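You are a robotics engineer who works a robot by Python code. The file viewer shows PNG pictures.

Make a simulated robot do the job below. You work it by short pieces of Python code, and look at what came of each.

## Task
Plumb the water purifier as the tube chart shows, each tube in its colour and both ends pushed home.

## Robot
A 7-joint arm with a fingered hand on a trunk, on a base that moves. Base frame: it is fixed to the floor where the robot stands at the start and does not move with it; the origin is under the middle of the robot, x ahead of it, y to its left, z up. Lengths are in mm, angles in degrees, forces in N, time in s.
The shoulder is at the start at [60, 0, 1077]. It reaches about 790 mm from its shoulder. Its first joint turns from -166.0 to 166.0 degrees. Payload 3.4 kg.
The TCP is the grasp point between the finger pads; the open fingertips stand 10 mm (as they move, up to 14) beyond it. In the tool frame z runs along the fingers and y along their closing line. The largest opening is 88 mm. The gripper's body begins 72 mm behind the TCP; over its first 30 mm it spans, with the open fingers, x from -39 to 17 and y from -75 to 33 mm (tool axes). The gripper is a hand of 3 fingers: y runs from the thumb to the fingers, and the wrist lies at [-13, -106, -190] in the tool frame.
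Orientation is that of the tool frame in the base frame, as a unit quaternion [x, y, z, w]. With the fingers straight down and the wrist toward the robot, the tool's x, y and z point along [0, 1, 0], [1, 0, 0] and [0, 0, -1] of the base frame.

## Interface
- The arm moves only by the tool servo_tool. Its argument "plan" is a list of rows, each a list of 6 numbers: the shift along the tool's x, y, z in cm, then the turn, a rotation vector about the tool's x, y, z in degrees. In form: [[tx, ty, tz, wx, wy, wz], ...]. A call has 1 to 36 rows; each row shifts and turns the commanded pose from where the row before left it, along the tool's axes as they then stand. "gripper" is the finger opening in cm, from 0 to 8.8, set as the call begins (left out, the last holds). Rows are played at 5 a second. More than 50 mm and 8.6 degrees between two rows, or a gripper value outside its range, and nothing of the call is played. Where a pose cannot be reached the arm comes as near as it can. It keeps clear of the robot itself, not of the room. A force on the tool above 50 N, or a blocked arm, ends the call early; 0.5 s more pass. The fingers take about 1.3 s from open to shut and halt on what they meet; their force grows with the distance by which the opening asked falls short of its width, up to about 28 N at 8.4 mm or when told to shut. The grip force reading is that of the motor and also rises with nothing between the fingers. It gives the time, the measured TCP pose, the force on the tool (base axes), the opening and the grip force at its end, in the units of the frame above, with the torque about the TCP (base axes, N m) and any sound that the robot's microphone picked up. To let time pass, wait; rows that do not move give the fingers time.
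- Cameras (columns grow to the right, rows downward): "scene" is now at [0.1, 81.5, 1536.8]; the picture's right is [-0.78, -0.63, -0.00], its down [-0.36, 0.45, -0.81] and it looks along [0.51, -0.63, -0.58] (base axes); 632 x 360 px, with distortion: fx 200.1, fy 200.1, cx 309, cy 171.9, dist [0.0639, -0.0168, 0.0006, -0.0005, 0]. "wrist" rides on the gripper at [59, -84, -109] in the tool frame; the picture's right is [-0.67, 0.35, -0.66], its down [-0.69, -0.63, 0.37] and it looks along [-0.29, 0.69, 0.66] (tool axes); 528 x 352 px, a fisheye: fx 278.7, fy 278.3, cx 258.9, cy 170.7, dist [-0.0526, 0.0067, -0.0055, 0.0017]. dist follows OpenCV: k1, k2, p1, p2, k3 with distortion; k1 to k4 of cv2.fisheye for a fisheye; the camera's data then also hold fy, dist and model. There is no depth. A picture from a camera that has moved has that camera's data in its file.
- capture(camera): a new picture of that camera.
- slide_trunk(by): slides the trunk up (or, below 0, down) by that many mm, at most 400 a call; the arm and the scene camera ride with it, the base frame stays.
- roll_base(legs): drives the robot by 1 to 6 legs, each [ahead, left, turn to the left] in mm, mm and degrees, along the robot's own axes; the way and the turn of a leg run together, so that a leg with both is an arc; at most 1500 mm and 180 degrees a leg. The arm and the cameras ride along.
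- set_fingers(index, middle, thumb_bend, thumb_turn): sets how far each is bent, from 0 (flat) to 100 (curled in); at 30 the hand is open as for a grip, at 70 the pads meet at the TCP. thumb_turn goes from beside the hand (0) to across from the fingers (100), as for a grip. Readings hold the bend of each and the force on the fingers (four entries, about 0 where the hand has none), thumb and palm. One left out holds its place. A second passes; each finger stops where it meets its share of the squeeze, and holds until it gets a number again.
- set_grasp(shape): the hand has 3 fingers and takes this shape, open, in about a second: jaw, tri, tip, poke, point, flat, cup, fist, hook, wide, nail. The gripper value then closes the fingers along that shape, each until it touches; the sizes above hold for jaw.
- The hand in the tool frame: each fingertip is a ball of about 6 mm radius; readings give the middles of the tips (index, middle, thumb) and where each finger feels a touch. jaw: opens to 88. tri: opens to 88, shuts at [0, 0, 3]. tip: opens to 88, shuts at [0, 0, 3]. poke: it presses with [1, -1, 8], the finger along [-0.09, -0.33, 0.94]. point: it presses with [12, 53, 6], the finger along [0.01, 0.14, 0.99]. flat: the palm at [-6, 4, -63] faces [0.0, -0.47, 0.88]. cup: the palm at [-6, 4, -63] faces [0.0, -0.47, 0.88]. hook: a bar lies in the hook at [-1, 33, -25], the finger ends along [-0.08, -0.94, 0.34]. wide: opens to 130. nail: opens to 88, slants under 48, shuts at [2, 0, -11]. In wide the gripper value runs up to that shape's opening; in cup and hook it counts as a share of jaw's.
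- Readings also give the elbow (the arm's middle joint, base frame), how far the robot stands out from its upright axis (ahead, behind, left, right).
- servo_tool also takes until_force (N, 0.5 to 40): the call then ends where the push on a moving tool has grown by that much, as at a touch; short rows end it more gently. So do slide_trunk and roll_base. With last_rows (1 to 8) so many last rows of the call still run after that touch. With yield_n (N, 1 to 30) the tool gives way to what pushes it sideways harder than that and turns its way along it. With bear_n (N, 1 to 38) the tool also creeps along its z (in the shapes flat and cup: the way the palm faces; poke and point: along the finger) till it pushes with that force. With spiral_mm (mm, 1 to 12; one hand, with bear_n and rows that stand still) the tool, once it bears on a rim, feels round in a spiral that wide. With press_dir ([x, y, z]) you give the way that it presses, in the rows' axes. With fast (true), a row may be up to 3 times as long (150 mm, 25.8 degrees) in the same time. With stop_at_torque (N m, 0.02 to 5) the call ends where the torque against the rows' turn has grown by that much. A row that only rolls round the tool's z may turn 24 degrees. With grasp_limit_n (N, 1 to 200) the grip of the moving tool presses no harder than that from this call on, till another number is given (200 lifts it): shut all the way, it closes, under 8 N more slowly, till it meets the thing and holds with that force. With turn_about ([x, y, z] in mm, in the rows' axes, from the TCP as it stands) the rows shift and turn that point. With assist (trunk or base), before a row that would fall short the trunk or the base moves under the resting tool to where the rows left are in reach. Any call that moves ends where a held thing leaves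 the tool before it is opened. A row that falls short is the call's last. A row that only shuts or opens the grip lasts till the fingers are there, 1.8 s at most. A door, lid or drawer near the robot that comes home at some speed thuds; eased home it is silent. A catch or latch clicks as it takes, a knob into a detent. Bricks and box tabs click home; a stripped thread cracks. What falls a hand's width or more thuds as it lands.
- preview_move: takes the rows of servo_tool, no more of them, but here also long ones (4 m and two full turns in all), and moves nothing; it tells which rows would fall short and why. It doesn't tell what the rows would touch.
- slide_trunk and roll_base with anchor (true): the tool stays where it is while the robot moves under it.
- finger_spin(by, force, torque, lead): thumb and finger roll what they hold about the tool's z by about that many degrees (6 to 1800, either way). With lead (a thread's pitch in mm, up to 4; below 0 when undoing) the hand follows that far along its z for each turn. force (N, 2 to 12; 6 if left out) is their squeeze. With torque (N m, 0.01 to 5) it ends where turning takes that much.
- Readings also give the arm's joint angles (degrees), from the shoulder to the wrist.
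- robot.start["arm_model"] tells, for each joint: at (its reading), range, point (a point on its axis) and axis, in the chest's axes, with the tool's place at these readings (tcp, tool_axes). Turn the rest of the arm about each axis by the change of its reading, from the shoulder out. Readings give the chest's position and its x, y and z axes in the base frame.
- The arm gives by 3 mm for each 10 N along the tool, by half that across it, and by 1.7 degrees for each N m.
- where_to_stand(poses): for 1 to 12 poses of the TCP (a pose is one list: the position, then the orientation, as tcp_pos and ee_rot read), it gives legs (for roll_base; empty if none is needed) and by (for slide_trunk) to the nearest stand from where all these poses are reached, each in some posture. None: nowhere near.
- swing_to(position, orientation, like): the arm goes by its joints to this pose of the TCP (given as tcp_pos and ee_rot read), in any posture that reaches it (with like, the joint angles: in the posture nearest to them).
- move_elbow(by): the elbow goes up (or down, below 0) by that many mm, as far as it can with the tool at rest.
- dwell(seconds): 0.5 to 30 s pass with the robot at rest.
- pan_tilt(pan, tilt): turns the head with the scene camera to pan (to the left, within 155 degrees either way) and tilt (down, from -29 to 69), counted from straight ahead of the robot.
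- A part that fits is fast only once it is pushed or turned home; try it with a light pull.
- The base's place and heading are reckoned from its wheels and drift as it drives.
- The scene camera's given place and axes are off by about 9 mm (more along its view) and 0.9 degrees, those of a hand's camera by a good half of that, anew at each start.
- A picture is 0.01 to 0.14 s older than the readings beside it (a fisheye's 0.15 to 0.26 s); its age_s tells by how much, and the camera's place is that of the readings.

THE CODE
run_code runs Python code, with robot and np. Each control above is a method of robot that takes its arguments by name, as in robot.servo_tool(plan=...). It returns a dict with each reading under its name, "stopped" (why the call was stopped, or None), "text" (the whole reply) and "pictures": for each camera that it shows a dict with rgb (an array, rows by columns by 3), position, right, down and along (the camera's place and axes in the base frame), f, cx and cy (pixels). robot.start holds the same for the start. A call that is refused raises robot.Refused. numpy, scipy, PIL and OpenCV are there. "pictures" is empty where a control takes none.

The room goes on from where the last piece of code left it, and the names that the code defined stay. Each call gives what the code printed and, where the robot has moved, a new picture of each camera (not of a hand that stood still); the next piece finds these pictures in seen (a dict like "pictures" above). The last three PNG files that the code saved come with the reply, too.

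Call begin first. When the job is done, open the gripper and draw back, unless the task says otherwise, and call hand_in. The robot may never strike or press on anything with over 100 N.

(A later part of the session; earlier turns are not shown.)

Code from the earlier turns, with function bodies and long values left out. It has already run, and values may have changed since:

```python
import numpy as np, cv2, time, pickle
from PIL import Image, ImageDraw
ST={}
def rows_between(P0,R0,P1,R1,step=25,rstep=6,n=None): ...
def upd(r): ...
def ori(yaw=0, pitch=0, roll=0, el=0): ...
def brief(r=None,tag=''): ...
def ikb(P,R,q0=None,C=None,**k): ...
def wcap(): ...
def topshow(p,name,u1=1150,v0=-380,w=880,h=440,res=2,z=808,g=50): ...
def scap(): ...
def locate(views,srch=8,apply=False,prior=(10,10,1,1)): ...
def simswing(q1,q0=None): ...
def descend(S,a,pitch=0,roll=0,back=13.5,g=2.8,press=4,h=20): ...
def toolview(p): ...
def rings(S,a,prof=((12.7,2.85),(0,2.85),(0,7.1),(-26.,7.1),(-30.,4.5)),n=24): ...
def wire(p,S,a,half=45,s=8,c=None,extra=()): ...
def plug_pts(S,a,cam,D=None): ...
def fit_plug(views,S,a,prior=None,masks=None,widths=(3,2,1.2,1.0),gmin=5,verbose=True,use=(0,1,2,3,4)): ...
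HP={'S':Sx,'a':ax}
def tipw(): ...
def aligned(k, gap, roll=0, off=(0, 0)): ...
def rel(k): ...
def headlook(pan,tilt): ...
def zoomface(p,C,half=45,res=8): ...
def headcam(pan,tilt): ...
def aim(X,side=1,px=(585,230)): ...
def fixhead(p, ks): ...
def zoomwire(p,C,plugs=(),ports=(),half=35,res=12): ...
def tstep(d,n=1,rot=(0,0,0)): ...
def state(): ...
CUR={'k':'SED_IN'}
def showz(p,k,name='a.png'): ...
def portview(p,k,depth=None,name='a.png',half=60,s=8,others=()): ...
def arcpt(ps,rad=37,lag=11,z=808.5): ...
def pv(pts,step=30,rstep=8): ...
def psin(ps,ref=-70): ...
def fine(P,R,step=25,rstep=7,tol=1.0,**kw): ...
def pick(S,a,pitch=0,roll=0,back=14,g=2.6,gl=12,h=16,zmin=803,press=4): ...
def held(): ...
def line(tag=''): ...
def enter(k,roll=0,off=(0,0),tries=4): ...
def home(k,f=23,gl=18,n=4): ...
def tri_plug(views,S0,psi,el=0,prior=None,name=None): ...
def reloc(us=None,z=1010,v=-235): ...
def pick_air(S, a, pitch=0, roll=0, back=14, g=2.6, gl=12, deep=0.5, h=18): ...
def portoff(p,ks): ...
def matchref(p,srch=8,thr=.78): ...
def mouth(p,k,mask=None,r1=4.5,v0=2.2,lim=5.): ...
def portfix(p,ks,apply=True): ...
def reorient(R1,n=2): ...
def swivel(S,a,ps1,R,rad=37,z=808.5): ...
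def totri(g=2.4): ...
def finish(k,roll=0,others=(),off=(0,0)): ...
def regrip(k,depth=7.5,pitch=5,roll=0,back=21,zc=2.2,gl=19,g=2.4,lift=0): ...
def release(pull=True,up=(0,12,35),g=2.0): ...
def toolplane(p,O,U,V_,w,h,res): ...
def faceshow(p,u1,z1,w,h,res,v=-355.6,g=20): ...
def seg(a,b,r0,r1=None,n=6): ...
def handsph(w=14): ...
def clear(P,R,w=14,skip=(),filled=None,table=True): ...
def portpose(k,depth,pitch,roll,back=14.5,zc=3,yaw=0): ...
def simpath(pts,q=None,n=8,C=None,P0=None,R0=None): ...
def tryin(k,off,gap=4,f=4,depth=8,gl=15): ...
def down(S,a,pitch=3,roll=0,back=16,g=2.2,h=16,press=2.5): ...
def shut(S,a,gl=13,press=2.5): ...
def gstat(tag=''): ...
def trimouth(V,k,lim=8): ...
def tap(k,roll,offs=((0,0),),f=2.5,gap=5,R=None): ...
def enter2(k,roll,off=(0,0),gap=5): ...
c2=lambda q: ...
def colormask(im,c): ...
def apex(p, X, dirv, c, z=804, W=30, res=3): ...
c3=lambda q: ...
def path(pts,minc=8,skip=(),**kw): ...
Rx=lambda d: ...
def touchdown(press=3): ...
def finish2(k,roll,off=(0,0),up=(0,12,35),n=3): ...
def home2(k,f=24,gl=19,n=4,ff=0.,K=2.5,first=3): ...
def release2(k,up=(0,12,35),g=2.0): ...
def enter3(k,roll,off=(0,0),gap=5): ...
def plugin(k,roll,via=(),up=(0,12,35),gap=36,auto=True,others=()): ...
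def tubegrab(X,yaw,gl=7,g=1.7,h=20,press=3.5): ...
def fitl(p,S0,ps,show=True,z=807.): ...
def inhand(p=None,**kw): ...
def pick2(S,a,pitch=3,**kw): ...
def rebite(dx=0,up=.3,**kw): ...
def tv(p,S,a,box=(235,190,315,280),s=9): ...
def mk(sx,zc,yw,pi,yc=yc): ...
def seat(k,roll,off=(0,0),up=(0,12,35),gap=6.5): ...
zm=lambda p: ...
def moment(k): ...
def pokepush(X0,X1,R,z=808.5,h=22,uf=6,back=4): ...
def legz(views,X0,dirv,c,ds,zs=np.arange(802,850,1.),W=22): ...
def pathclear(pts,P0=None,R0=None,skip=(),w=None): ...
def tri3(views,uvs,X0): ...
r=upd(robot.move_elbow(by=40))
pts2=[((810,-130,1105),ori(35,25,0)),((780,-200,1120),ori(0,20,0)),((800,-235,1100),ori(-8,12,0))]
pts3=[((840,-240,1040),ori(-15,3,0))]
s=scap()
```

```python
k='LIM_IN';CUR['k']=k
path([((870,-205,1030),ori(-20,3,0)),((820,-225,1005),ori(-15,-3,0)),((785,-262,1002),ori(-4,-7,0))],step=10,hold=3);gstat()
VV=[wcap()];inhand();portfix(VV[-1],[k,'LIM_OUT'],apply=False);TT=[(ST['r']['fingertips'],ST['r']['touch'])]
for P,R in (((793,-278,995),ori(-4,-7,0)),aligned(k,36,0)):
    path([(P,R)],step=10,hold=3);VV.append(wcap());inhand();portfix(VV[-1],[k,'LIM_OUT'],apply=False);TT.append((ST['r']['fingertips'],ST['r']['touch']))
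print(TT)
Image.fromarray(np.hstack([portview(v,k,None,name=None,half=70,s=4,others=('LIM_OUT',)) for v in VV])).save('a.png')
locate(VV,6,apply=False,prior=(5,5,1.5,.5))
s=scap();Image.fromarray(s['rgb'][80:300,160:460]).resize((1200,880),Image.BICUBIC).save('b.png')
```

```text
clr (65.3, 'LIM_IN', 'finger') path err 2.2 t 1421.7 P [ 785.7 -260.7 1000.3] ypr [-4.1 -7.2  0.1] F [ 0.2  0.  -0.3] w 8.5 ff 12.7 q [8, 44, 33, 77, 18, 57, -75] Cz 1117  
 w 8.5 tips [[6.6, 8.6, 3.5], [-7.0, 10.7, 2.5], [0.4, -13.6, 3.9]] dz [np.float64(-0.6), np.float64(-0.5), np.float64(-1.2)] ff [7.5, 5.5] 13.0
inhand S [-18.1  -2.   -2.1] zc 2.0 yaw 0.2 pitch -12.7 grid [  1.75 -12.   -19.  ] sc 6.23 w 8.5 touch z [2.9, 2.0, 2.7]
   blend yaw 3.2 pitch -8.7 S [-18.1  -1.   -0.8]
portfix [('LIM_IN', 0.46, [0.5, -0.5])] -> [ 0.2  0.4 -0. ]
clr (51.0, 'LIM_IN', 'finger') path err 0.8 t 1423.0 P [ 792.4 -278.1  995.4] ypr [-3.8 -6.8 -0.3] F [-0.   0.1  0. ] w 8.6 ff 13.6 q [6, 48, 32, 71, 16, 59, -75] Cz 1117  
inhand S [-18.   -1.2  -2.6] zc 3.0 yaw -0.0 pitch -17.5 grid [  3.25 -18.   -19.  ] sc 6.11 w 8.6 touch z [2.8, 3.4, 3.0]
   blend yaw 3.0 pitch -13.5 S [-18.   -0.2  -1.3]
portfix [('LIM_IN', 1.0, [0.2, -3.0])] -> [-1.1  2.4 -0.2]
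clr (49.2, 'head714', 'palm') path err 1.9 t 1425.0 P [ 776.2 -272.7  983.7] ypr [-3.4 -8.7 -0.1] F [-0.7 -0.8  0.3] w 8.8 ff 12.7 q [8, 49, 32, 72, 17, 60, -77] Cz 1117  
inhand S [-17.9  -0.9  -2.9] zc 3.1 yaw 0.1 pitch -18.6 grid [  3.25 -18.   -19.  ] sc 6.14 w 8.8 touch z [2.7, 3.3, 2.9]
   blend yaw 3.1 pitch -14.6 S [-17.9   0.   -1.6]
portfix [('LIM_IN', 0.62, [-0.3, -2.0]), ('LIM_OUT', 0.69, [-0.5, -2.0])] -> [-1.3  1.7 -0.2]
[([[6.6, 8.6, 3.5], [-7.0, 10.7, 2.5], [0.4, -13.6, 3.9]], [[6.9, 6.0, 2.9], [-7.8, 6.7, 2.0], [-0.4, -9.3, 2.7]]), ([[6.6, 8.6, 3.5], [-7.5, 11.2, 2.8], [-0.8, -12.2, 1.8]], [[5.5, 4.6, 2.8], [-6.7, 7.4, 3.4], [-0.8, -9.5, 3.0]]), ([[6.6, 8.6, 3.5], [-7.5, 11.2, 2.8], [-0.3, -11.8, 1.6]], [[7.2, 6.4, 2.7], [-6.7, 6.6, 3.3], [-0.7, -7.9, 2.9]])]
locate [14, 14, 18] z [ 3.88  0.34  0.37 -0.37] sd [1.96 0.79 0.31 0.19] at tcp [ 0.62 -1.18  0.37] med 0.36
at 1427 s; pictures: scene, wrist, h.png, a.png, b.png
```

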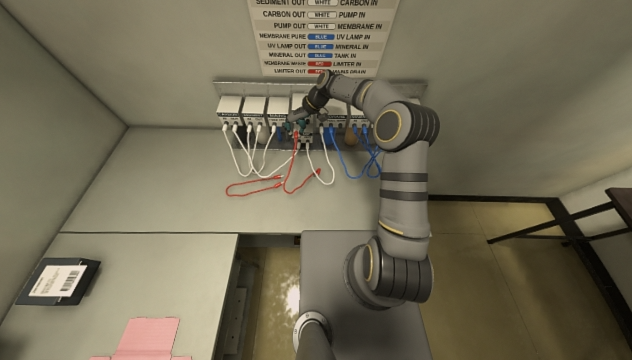

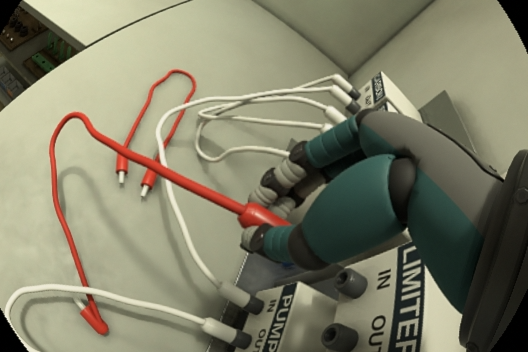

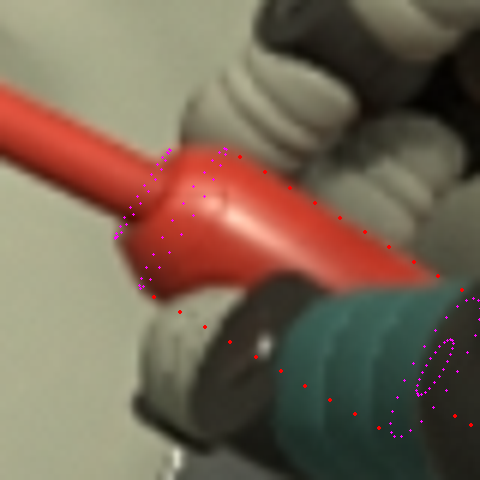

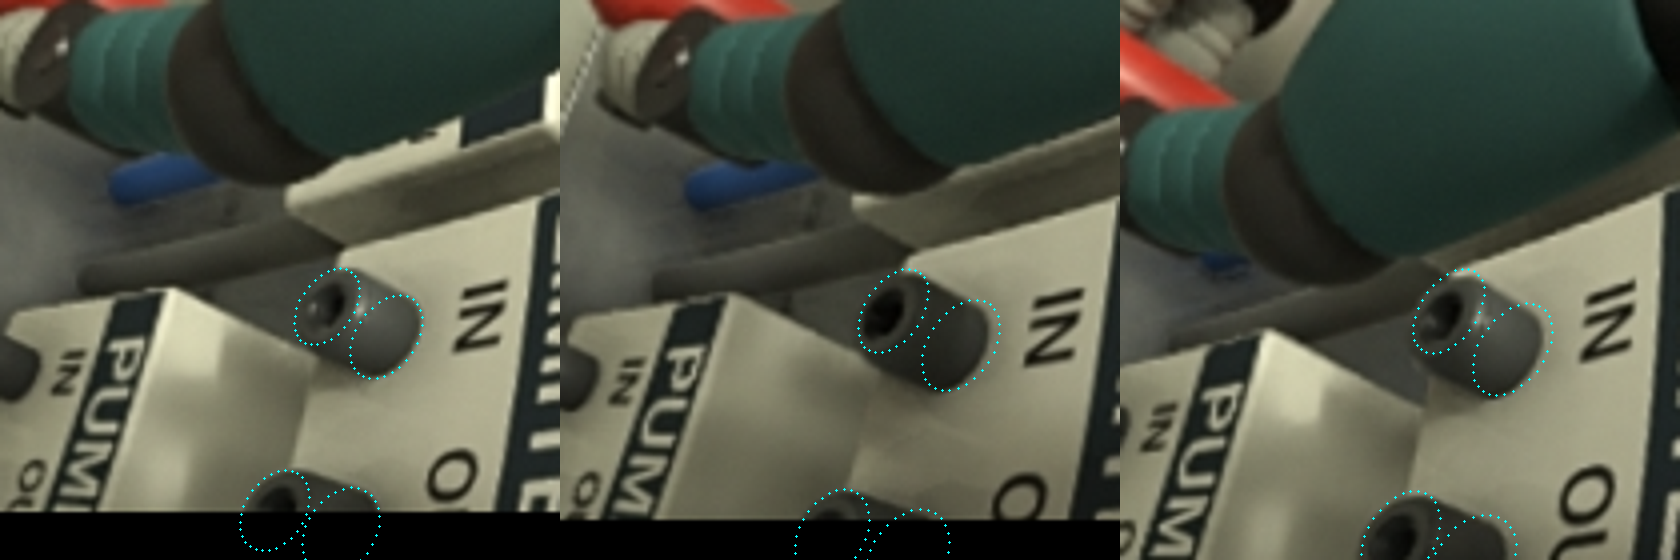

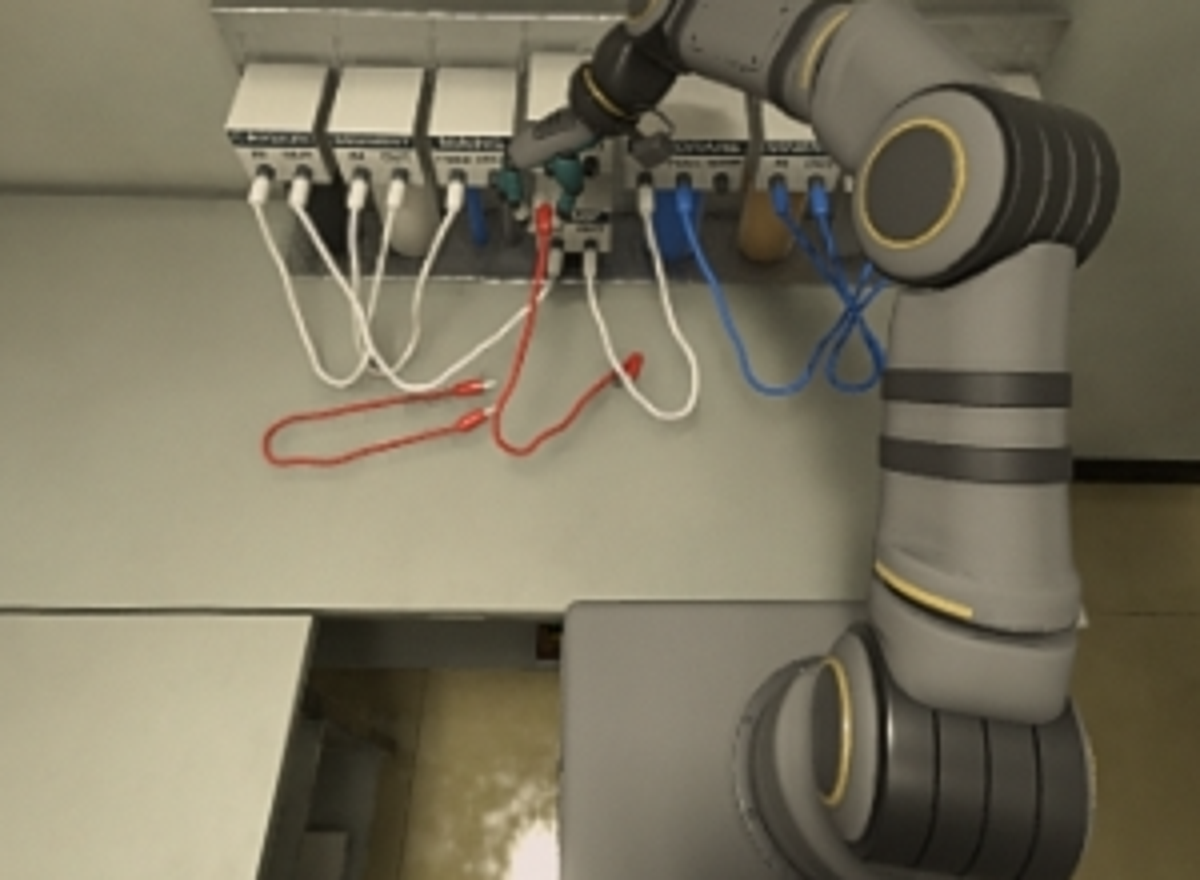

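```python
pts=[((785,-200,990),ori(-15,0,0)),((790,-150,960),ori(-40,0,0)),((770,-145,880),ori(-55,0,0)),((770,-150,830),ori(-55,0,0)),((770,-150,810),ori(-55,0,0))]
simpath(pts)
for cu in (620,690):
    C=ST['C'].copy();C[0]=cu;print('C',cu)
    q,e=ikb(ST['P'],ST['R'],np.array([-20,45,-25,80,65,70,-115.]),C);print(q.round(),e)
    simpath(pts,q=q,C=C)
    q,e=ikb(ST['P'],ST['R'],ST['q'],C);print(q.round(),e)
    simpath(pts,q=q,C=C)
```

```text
[ 785. -200.  990.] q [ 17  25  40 110  28  32 -78] maxstep 7 err 0.0 elbow [ 540.   42. 1343.] wrist [ 679. -185. 1180.]
[ 790. -150.  960.] q [ 12  14  42 130  41   7 -63] maxstep 3 err 0.1 elbow [ 559.   86. 1364.] wrist [ 701.  -92. 1150.]
[ 770. -145.  880.] q [ 16  32  46 135  40 -21 -58] maxstep 4 err 0.0 elbow [ 538.   16. 1325.] wrist [ 699.  -66. 1070.]
[ 770. -150.  830.] q [ 15  46  43 131  31 -29 -58] maxstep 2 err 0.1 elbow [ 529.  -30. 1279.] wrist [ 699.  -71. 1020.]
[ 770. -150.  810.] q [ 14  51  42 129  28 -32 -58] maxstep 1 err 0.0 elbow [ 527.  -43. 1259.] wrist [ 699.  -71. 1000.]
C 620
[ -22.   44.  -27.   78.   59.   77. -104.] 0.06244538496456117
[ 785. -200.  990.] q [ -35   19  -30  114   61   51 -108] maxstep 5 err 0.0 elbow [ 606.   75. 1354.] wrist [ 611. -185. 1180.]
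[ 790. -150.  960.] q [ -42    6  -28  136   77   23 -102] maxstep 4 err 0.0 elbow [ 582.  122. 1373.] wrist [ 632.  -92. 1150.]
[ 770. -145.  880.] q [ -45   22  -29  141  135   25 -144] maxstep 8 err 0.1 elbow [ 633.   78. 1347.] wrist [ 630.  -66. 1070.]
[ 770. -150.  830.] q [ -45   37  -28  137  144   35 -148] maxstep 2 err 0.1 elbow [ 673.   42. 1308.] wrist [ 630.  -71. 1020.]
[ 770. -150.  810.] q [ -45   42  -27  135  147   38 -149] maxstep 1 err 0.0 elbow [ 686.   30. 1290.] wrist [ 630.  -71. 1000.]
[ 18.  45.  32.  78.  18.  63. -84.] 0.1503523445713472
[ 785. -200.  990.] q [ 29  21  41 114  33  38 -90] maxstep 5 err 0.0 elbow [ 518.   60. 1350.] wrist [ 611. -185. 1180.]
[ 790. -150.  960.] q [ 36   9  52 136  62  15 -92] maxstep 5 err 0.1 elbow [ 540.  109. 1371.] wrist [ 632.  -92. 1150.]
[ 770. -145.  880.] q [ 54  52  69 141  50 -31 -96] maxstep 10 err 0.2 elbow [ 404.   20. 1268.] wrist [ 630.  -66. 1070.]
[ 770. -150.  830.] q [ 49  64  60 137  37 -36 -94] maxstep 2 err 0.2 elbow [ 394.   -9. 1215.] wrist [ 630.  -70. 1020.]
[ 770. -150.  810.] q [ 48  69  57 135  33 -37 -93] maxstep 1 err 0.0 elbow [ 391.  -16. 1194.] wrist [ 630.  -71. 1000.]
C 690
[ -15.   44.  -29.   78.   57.   82. -110.] 0.1273389366228566
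[ 785. -200.  990.] q [ -27   19  -33  115   59   58 -115] maxstep 5 err 0.0 elbow [ 589.   70. 1355.] wrist [ 541. -185. 1180.]
[ 790. -150.  960.] q [ -33    4  -33  139   72   31 -110] maxstep 3 err 0.0 elbow [ 565.  125. 1375.] wrist [ 562.  -92. 1150.]
[ 770. -145.  880.] q [ -31   21  -31  144  120   32 -144] maxstep 6 err 0.0 elbow [ 603.   65. 1350.] wrist [ 560.  -66. 1070.]
[ 770. -150.  830.] q [ -30   36  -29  140  132   41 -152] maxstep 2 err 0.1 elbow [ 633.   17. 1311.] wrist [ 560.  -71. 1020.]
[ 770. -150.  810.] q [ -30   41  -27  138  136   44 -154] maxstep 1 err 0.0 elbow [ 642.    2. 1293.] wrist [ 560.  -71. 1000.]
[ 25.  45.  31.  78.  17.  67. -91.] 0.017390159604470618
[ 785. -200.  990.] q [ 39  20  40 115  34  45 -99] maxstep 5 err 0.0 elbow [ 501.   72. 1353.] wrist [ 541. -185. 1180.]
[ 790. -150.  960.] q [  46    5   47  139   65   26 -105] maxstep 5 err 0.0 elbow [ 538.  124. 1374.] wrist [ 562.  -92. 1150.]
[ 770. -145.  880.] q [  27   20   27  144  134   18 -169] maxstep 14 err 0.1 elbow [ 516.   63. 1351.] wrist [ 560.  -66. 1070.]
[ 770. -150.  830.] q [  -2   31   -2  140  138   31 -169] maxstep 6 err 0.1 elbow [ 562.   11. 1321.] wrist [ 560.  -71. 1020.]
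[ 770. -150.  810.] q [  -7   37   -7  138  140   35 -169] maxstep 1 err 0.1 elbow [ 577.   -6. 1305.] wrist [ 560.  -71. 1000.]
at 1427 s; pictures: none, as the robot has not moved
```

```python
pts=[((785,-190,1000),ori(-15,0,0)),((795,-130,985),ori(-40,0,0)),((785,-130,890),ori(-55,0,0)),((775,-140,835),ori(-58,0,0))]
if pv(pts):path(pts,step=12,hold=3)
gstat();a=wcap();topshow(a,'b.png',u1=1000,v0=-240,w=360,h=280,res=3.2,z=806,g=20)
```

```text
every row is in reach
clr (61.4, 'head714', 'palm') path err 1.9 t 1436.4 P [ 773.5 -139.3  834.2] ypr [-57.8   0.3   0.3] F [ 0.4 -0.2  0. ] w 7.9 ff 12.7 q [3, 40, 35, 132, 31, -28, -46] Cz 1117  
 w 7.9 tips [[7.9, 9.1, 3.6], [-8.3, 9.5, 4.6], [-0.5, -12.2, 3.3]] dz [np.float64(0.8), np.float64(-1.6), np.float64(-0.5)] ff [6.4, 5.9] 12.6
at 1437 s; pictures: scene, wrist, b.png
```

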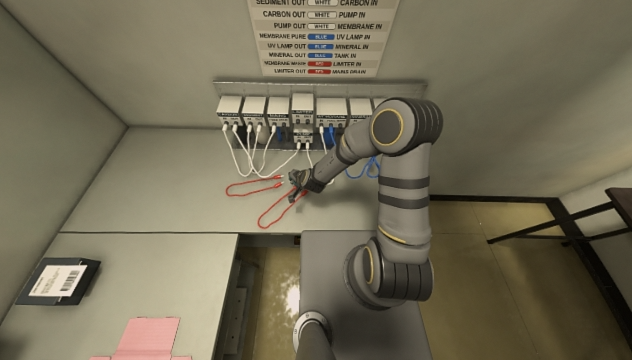

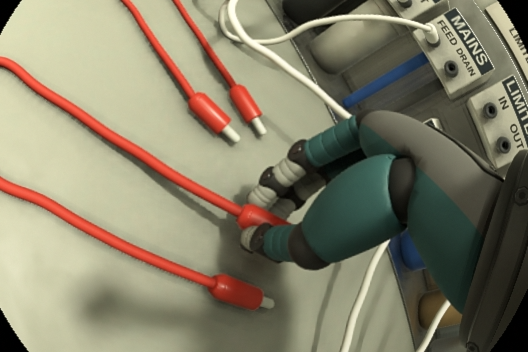

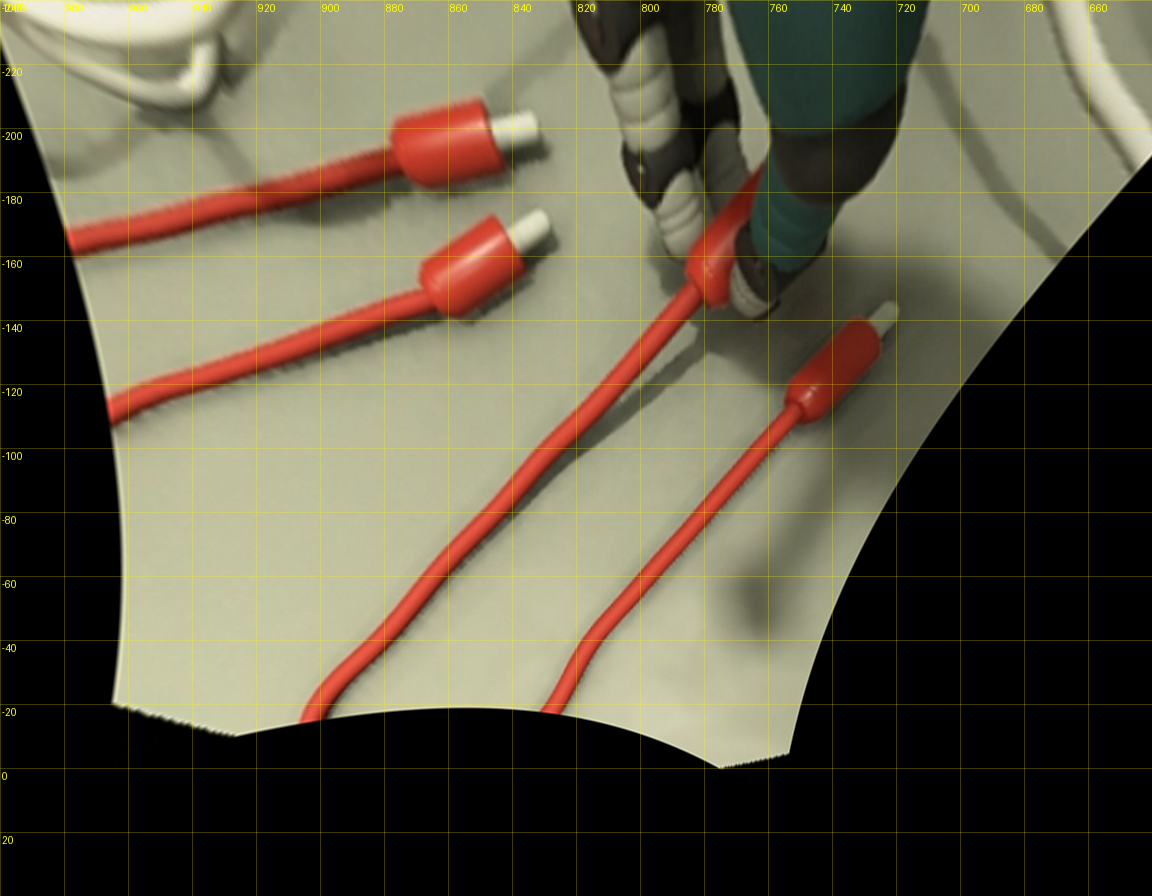

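```python
R=ori(-48,-3,0)
path([((784,-150,828),R)],step=8,hold=1)
r=upd(robot.servo_tool(plan=rows_between(ST['P'],ST['R'],np.array([784,-150,808.]),R,step=3),until_force=4));brief(r)
r=upd(robot.servo_tool(plan=[[0]*6]*3,gripper=2.1))
path([(ST['P']+[0,0,25],R),((745,-150,852),ori(-55,0,0))],step=10,hold=3)
a=wcap();topshow(a,'b.png',u1=860,v0=-220,w=200,h=180,res=5,z=807,g=20)
S,av=fitl(a,(729,-137),-45)
```

```text
clr (np.float64(79.3), 'table', 'body') path err 1.5 t 1437.5 P [ 785.4 -149.9  828.4] ypr [-48.   -3.2   0. ] F [-0.6 -0.2  0.1] w 7.9 ff 13.0 q [10, 45, 37, 127, 17, -20, -47] Cz 1117  
 t 1439.6 P [ 784.  -150.6  811.9] ypr [-48.   -3.2  -0.1] F [-1.2 -0.3  1.3] w 7.9 ff 12.7 q [10, 49, 36, 126, 15, -21, -47] Cz 1117 stopped in row 7: the force on the tool changed by as much as was asked; the commanded pose now lies on the row's line, as far along as the tool got ["stopped in row 7: the force on the tool changed by as much as was asked; the commanded pose now lies on the row's line, as far along as the tool got"]
clr (np.float64(71.3), 'table', 'body') path err 2.0 t 1444.2 P [ 746.8 -149.2  852.3] ypr [-55.1   0.3  -0.3] F [-0.7  0.2  0.7] w 19.6 ff 0.1 q [12, 35, 37, 135, 21, -22, -43] Cz 1117  
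fit S [ 730.9  -133.34  807.05] a [-0.691, -0.723, 0.002] psi,el [-43.7   0.1] n [[20, 10, 6, 3, 0]] rms 0.56
at 1444 s; pictures: scene, wrist, b.png, f.png
```

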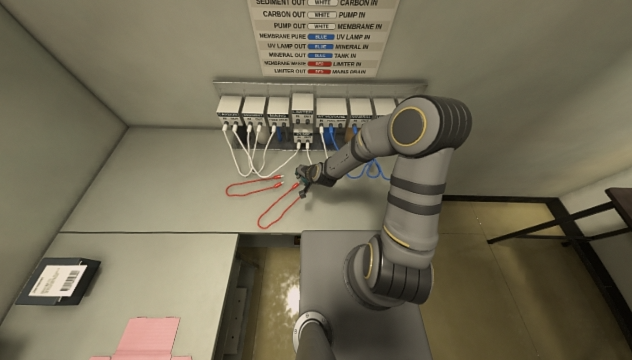

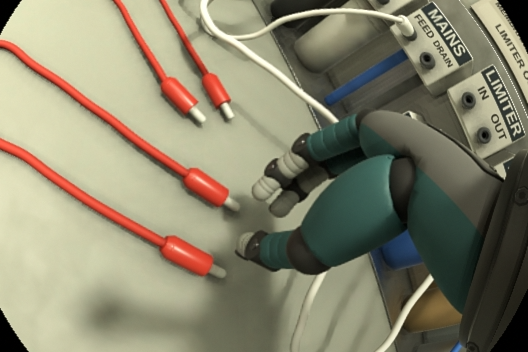

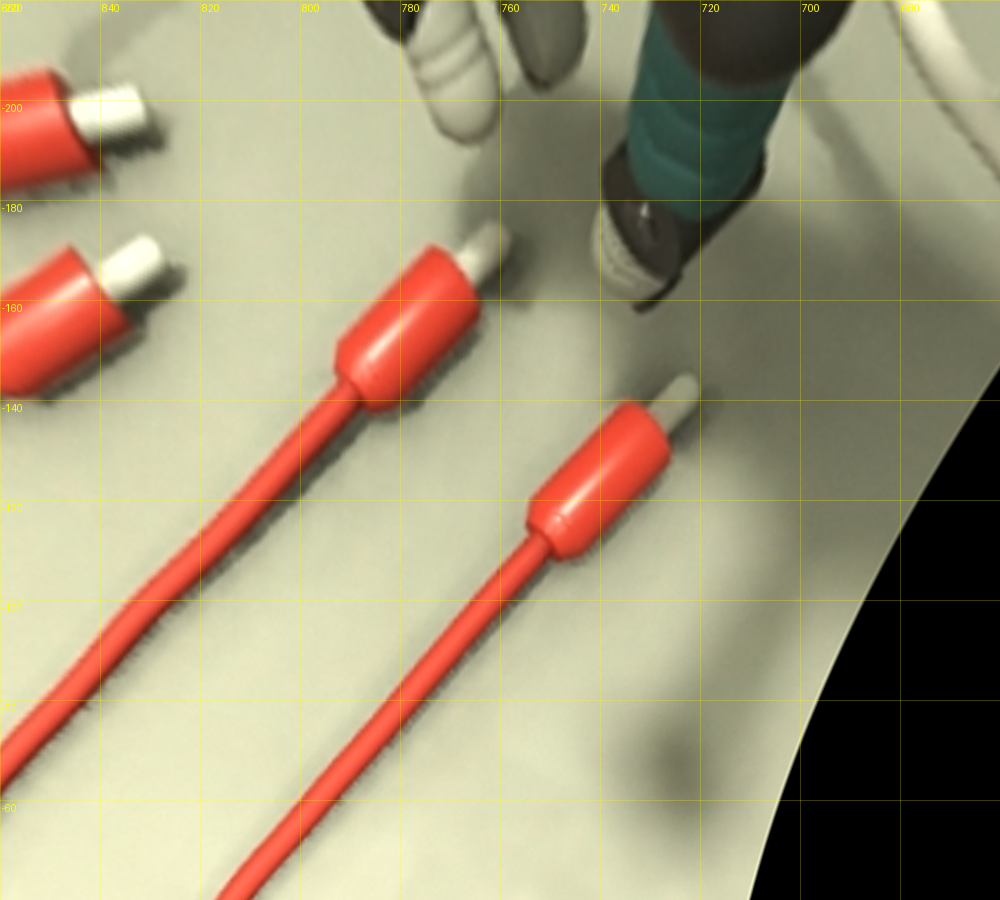

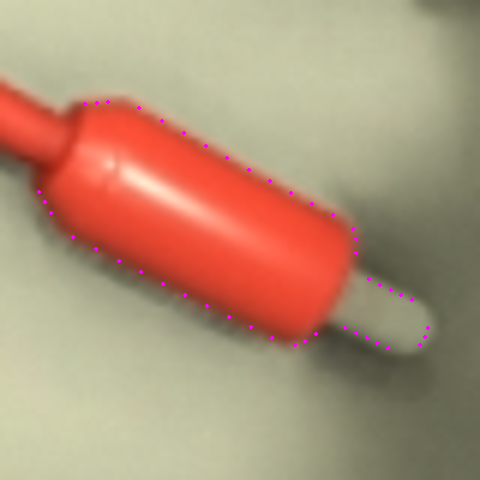

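```python
ok=pick2(S,av,pitch=3,back=18.5);print(ok)
Image.fromarray(tv(toolview(ST['wrist']),HP['S'],HP['a'])).save('a.png')
pts=[((780,-105,880),ori(-35,3,0)),((860,-70,960),ori(-10,3,0)),((960,-50,1000),ori(15,3,0)),((1050,-50,990),ori(35,3,0))]
simpath(pts)
if ok and pv(pts):path(pts,step=12,hold=3)
gstat();s=scap();Image.fromarray(s['rgb'][80:300,160:460]).resize((1200,880),Image.BICUBIC).save('b.png')
```

```text
touch z 810.0 [-1.  -1.6  7.6] [3.3, 0.1, 0.0, 0.0, 3.3, 0.0] [[11.0, 15.9, 10.2], None, [1.9, -21.3, 10.4]]
plug in tool [-18.1  -2.2   3.9]
shut t 1451.0 P [ 745.3 -119.4  810. ] ypr [-43.6   2.8   0.1] F [1.7 0.6 4.7] w 9.9 ff 13.3 q [13, 45, 35, 136, 8, -28, -47] Cz 1117  
 w 9.9 tips [[6.9, 12.3, 3.2], [-7.9, 10.0, 3.0], [1.4, -12.3, 1.5]] dz [np.float64(2.8), np.float64(-0.1), np.float64(0.8)] ff [10.7, 6.2] 12.6
pred [-16.1  -1.9   3.9]
inhand S [-17.9  -1.3   4.2] zc 2.3 yaw 0.1 pitch 5.9 grid [  2.5   8.  -18. ] sc 5.09 w 8.8 touch z [3.3, 3.9, 1.8]
   blend yaw -2.0 pitch 3.2 S [-17.9  -2.    3.3]
 w 8.8 tips [[8.1, 10.4, 3.5], [-7.0, 9.3, 4.5], [-0.4, -12.8, 0.9]] dz [np.float64(-0.2), np.float64(-0.6), np.float64(0.9)] ff [6.0, 6.9] 12.8
True
[ 780. -105.  880.] q [ 14  28  45 139  10 -14 -44] maxstep 2 err 0.0 elbow [ 545.   30. 1335.] wrist [ 692.  -47. 1070.]
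[860. -70. 960.] q [ 22  23  66 130   4  10 -47] maxstep 3 err 0.0 elbow [ 542.   56. 1350.] wrist [ 755.  -54. 1150.]
[ 960.  -50. 1000.] q [  0  36  60 105  -5  30 -53] maxstep 4 err 0.0 elbow [ 587.   10. 1317.] wrist [ 858.  -80. 1190.]
[1050.  -50.  990.] q [-22  57  55  70 -14  51 -64] maxstep 5 err 0.0 elbow [ 672.  -22. 1241.] wrist [ 965. -113. 1180.]
every row is in reach
clr (np.float64(88.9), 'table', 'body') path err 2.0 t 1459.7 P [1051.8  -50.8  990.2] ypr [34.9  2.9 -0.1] F [ 0.1  0.  -0.1] w 9.8 ff 13.3 q [-22, 58, 56, 69, -14, 51, -64] Cz 1117  
 w 9.8 tips [[7.2, 9.1, 3.6], [-8.4, 8.9, 2.2], [0.8, -12.7, 1.7]] dz [np.float64(-1.1), np.float64(1.2), np.float64(0.2)] ff [6.4, 6.7] 13.2
at 1460 s; pictures: scene, wrist, h.png, a.png, b.png
```

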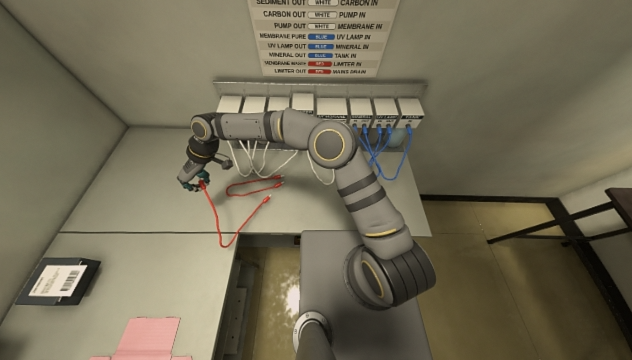

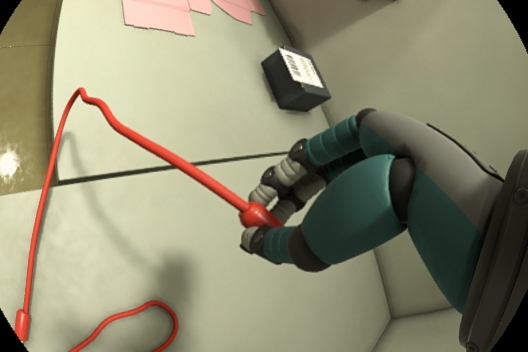

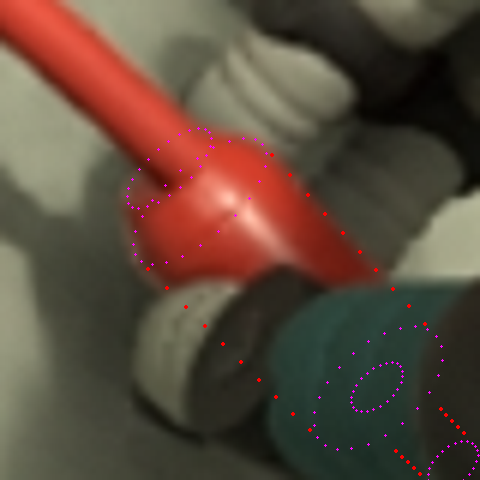

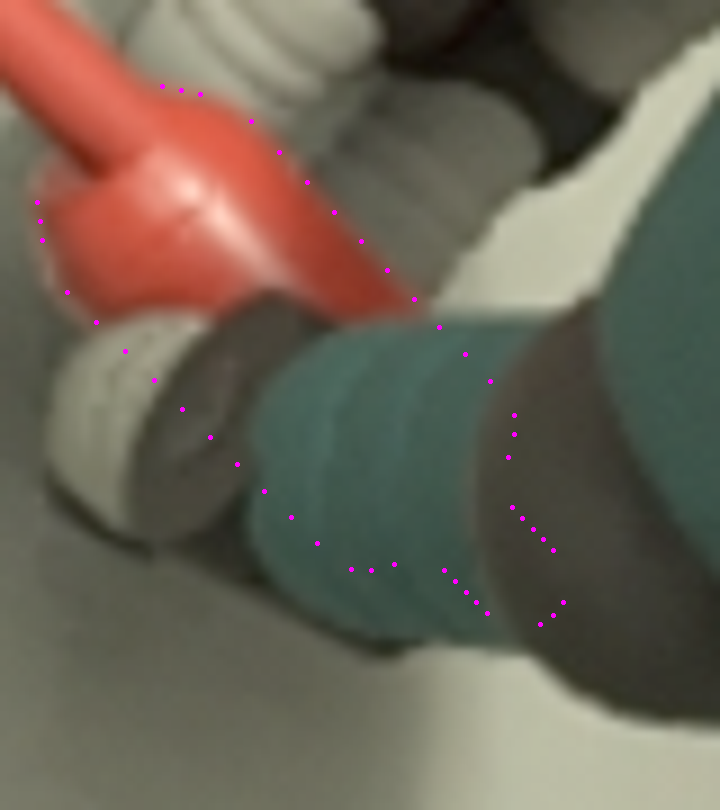

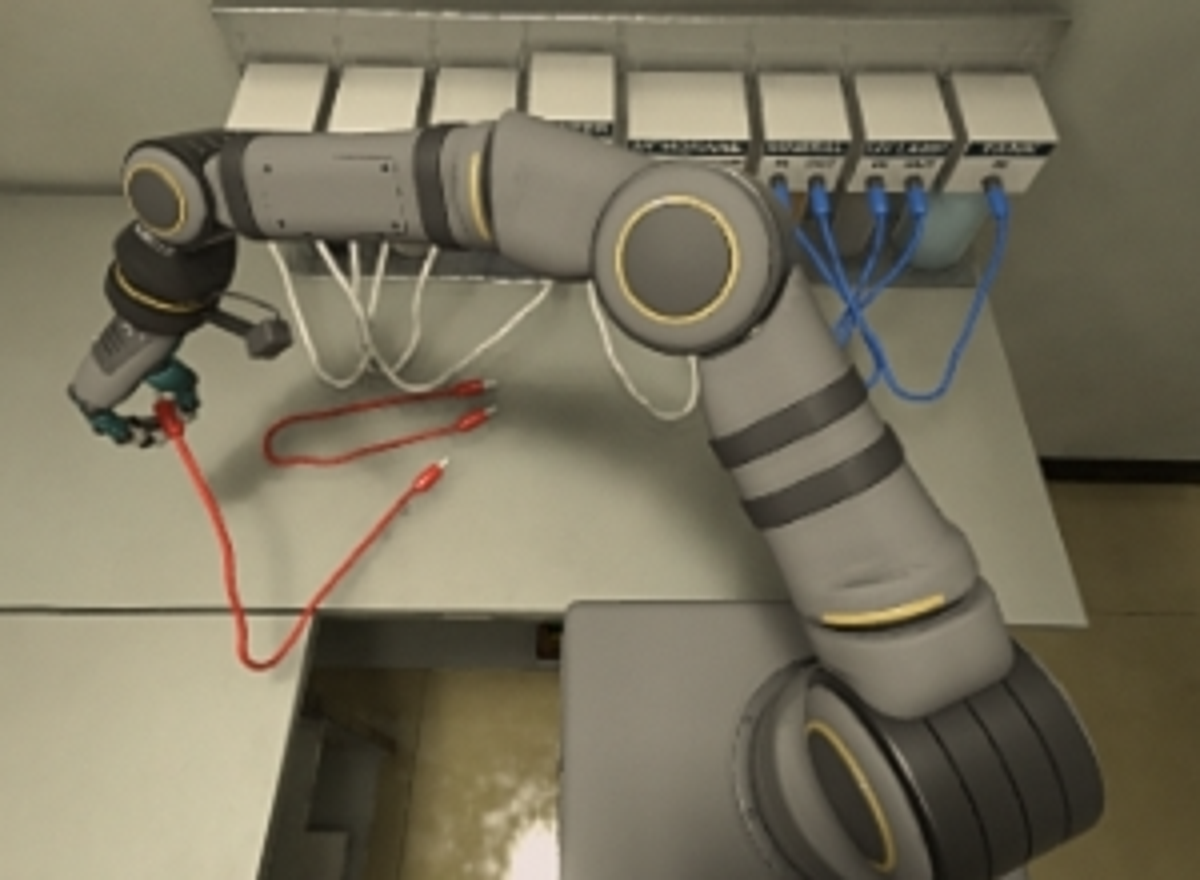

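```python
a=wcap()
tri3([a,s],[(81,91),(225.3,246.5)],[990,90,850.])
tri3([a,s],[(22,325),(267,199.5)],[900,-85,810.])
```

```text
[998.2 102.6 870.4] [-1.8  0.5 -5.5 -0.3]
[890.7 -90.7 793.7] [-0.   0.1 -0.2  0.3]
at 1462 s; pictures: none, as the robot has not moved
```

```python
im0=np.array(Image.fromarray(s['rgb'][120:290,160:330]).resize((680,680),Image.BICUBIC))
pts=[((1020,-60,990),ori(-30,3,0))]
simpath(pts)
if pv(pts):path(pts,step=12,hold=8)
gstat();s=scap();Image.fromarray(np.hstack([im0,np.array(Image.fromarray(s['rgb'][120:290,160:330]).resize((680,680),Image.BICUBIC))])).save('b.png')
```

```text
[1020.  -60.  990.] q [-58  26   5 100 -21  18  20] maxstep 14 err 0.1 elbow [ 681.  105. 1336.] wrist [ 927.  -10. 1180.]
every row is in reach
clr (99,) path err 1.0 t 1466.0 P [1019.3  -59.3  989.8] ypr [-29.7   3.4  -0.2] F [-0.3  0.8  0.4] w 9.7 ff 13.2 q [-58, 26, 5, 100, -21, 18, 20] Cz 1118  
 w 9.7 tips [[7.2, 9.1, 3.6], [-8.4, 8.9, 2.2], [0.8, -12.7, 1.7]] dz [np.float64(0.0), np.float64(0.4), np.float64(0.1)] ff [6.3, 6.7] 12.9
at 1466 s; pictures: scene, wrist, b.png
```

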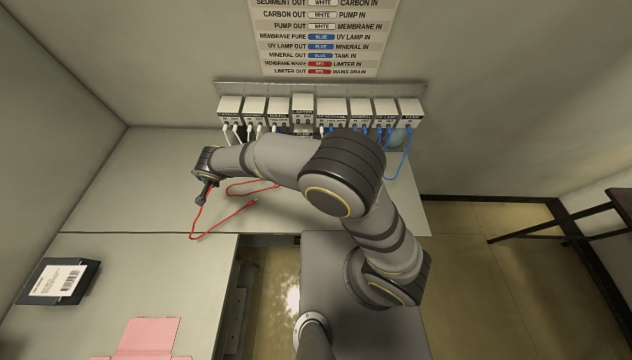

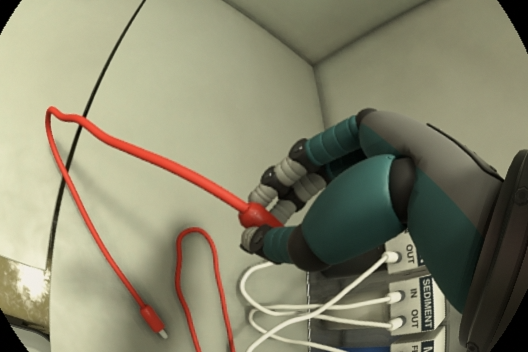

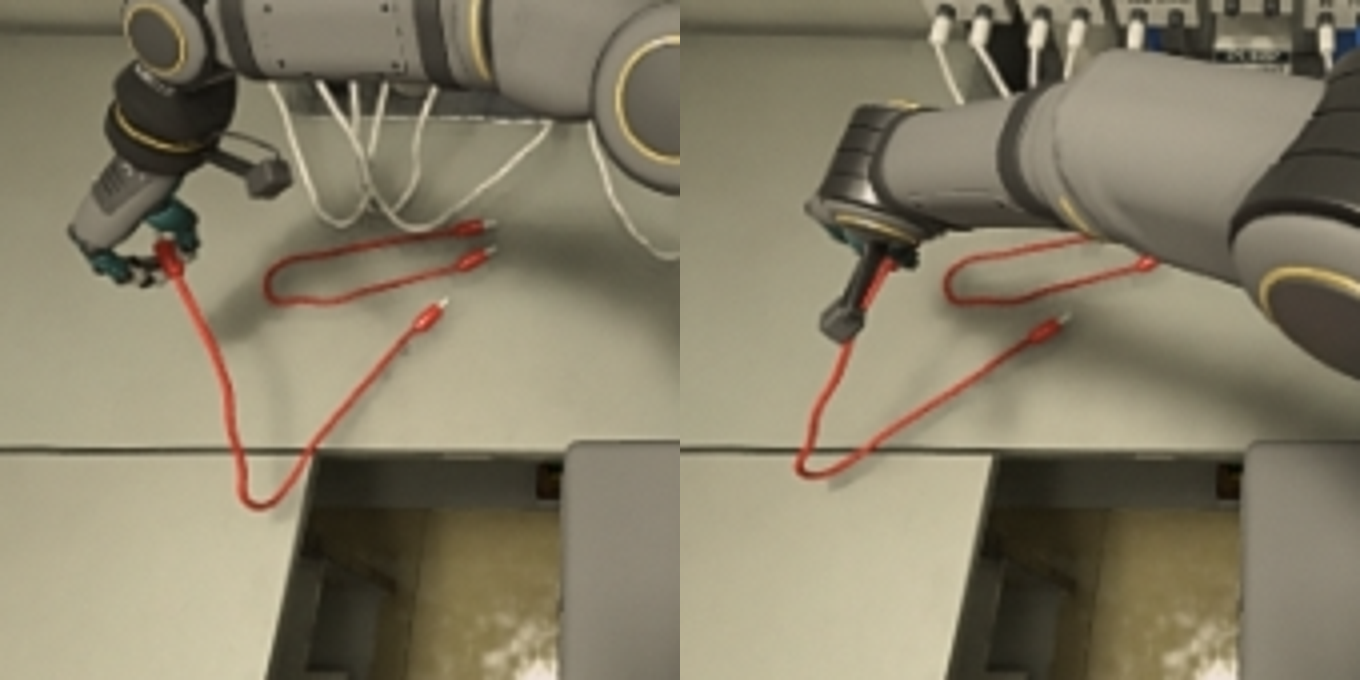

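```python
pts=[((930,-75,985),ori(-45,3,0)),((820,-100,930),ori(-60,3,0)),((785,-110,840),ori(-62,3,0))]
simpath(pts+[((785,-130,810),ori(-60,3,0))])
if pv(pts):path(pts,step=12,hold=3)
gstat();a=wcap();topshow(a,'b.png',u1=1000,v0=-240,w=360,h=280,res=3.2,z=806,g=20)
```

```text
[930. -75. 985.] q [-72  15 -15 118 -32  14  42] maxstep 3 err 0.0 elbow [ 646.  140. 1361.] wrist [ 853.   -2. 1175.]
[ 820. -100.  930.] q [-102   22  -58  136  -49   -3   73] maxstep 7 err 0.2 elbow [ 671.  177. 1352.] wrist [ 765.  -10. 1120.]
[ 785. -110.  840.] q [-98  52 -55 136 -33 -27  74] maxstep 4 err 0.0 elbow [ 771.  187. 1263.] wrist [ 733.  -18. 1030.]
[ 785. -130.  810.] q [-92  60 -51 131 -31 -33  73] maxstep 1 err 0.1 elbow [ 790.  165. 1228.] wrist [ 730.  -40. 1000.]
every row is in reach
clr (np.float64(91.7), 'table', 'body') path err 2.8 t 1472.3 P [ 784.5 -108.1  838. ] ypr [-62.3   2.5   0.3] F [ 1.2  0.  -0.3] w 8.1 ff 13.3 q [-96, 50, -53, 136, -32, -26, 72] Cz 1118  
 w 8.1 tips [[7.1, 9.1, 3.6], [-6.9, 8.4, 3.9], [-1.3, -12.6, 2.1]] dz [np.float64(-0.3), np.float64(-0.9), np.float64(0.3)] ff [5.1, 7.3] 12.5
at 1473 s; pictures: scene, wrist, b.png
```

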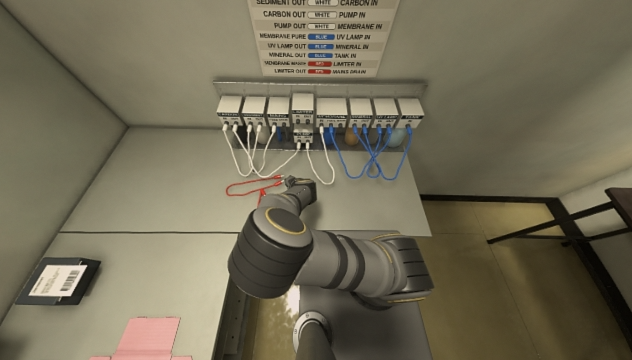

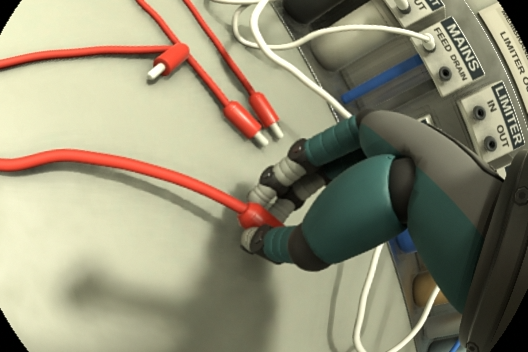

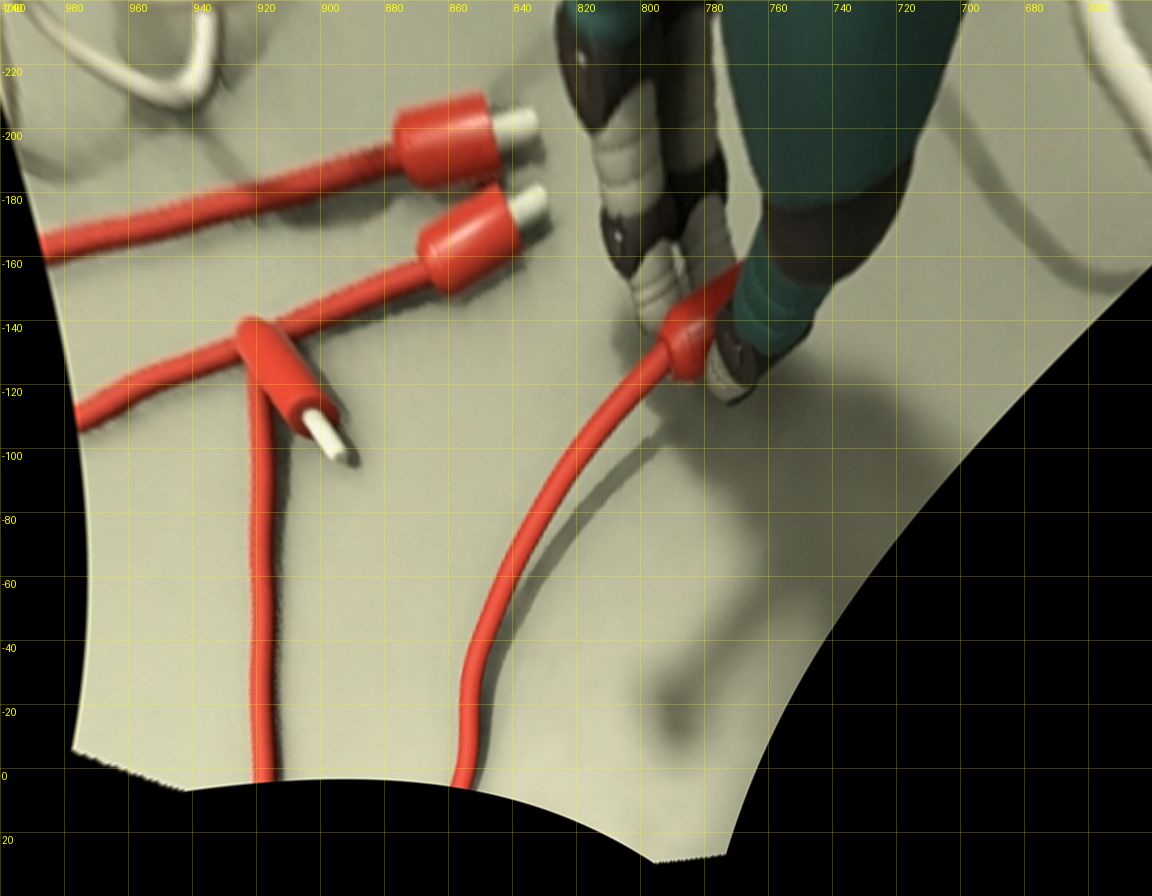

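```python
pts=[((720,-105,850),ori(-70,3,12)),((600,-95,850),ori(-85,3,25))]
pts2=[((700,-75,840),ori(-85,3,12))]
simpath(pts+pts2+[((705,-75,810),ori(-80,3,0))])
if pv(pts+pts2):path(pts,step=12,hold=3)
gstat();s=scap();Image.fromarray(s['rgb'][80:300,160:460]).resize((1200,880),Image.BICUBIC).save('b.png')
```

```text
[ 720. -105.  850.] q [-75  33 -44 138 -59 -12  82] maxstep 5 err 0.1 elbow [ 704.  118. 1324.] wrist [ 696.  -46. 1058.]
[600. -95. 850.] q [ -54   30  -46  139 -111  -18  124] maxstep 13 err 0.2 elbow [ 663.   72. 1332.] wrist [ 596.  -80. 1067.]
[700. -75. 840.] q [-87  36 -50 144 -50 -10  94] maxstep 19 err 1.1 elbow [ 723.  147. 1315.] wrist [ 692.  -12. 1048.]
[705. -75. 810.] q [-115   77  -58  144  -37  -34  117] maxstep 6 err 12.4 elbow [ 796.  268. 1158.] wrist [696.  19. 998.]
every row is in reach
clr (np.float64(87.3), 'table', 'body') path err 2.3 t 1476.7 P [600.5 -95.6 852.2] ypr [-85.1   3.7  24.8] F [ 0.9 -0.6 -0.8] w 8.6 ff 12.8 q [-57, 31, -49, 139, -112, -19, 125] Cz 1118  
 w 8.6 tips [[8.7, 10.3, 3.0], [-8.4, 9.0, 3.4], [0.1, -13.2, 3.1]] dz [np.float64(0.2), np.float64(-0.4), np.float64(-0.4)] ff [6.0, 7.2] 13.1
at 1477 s; pictures: scene, wrist, b.png
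```

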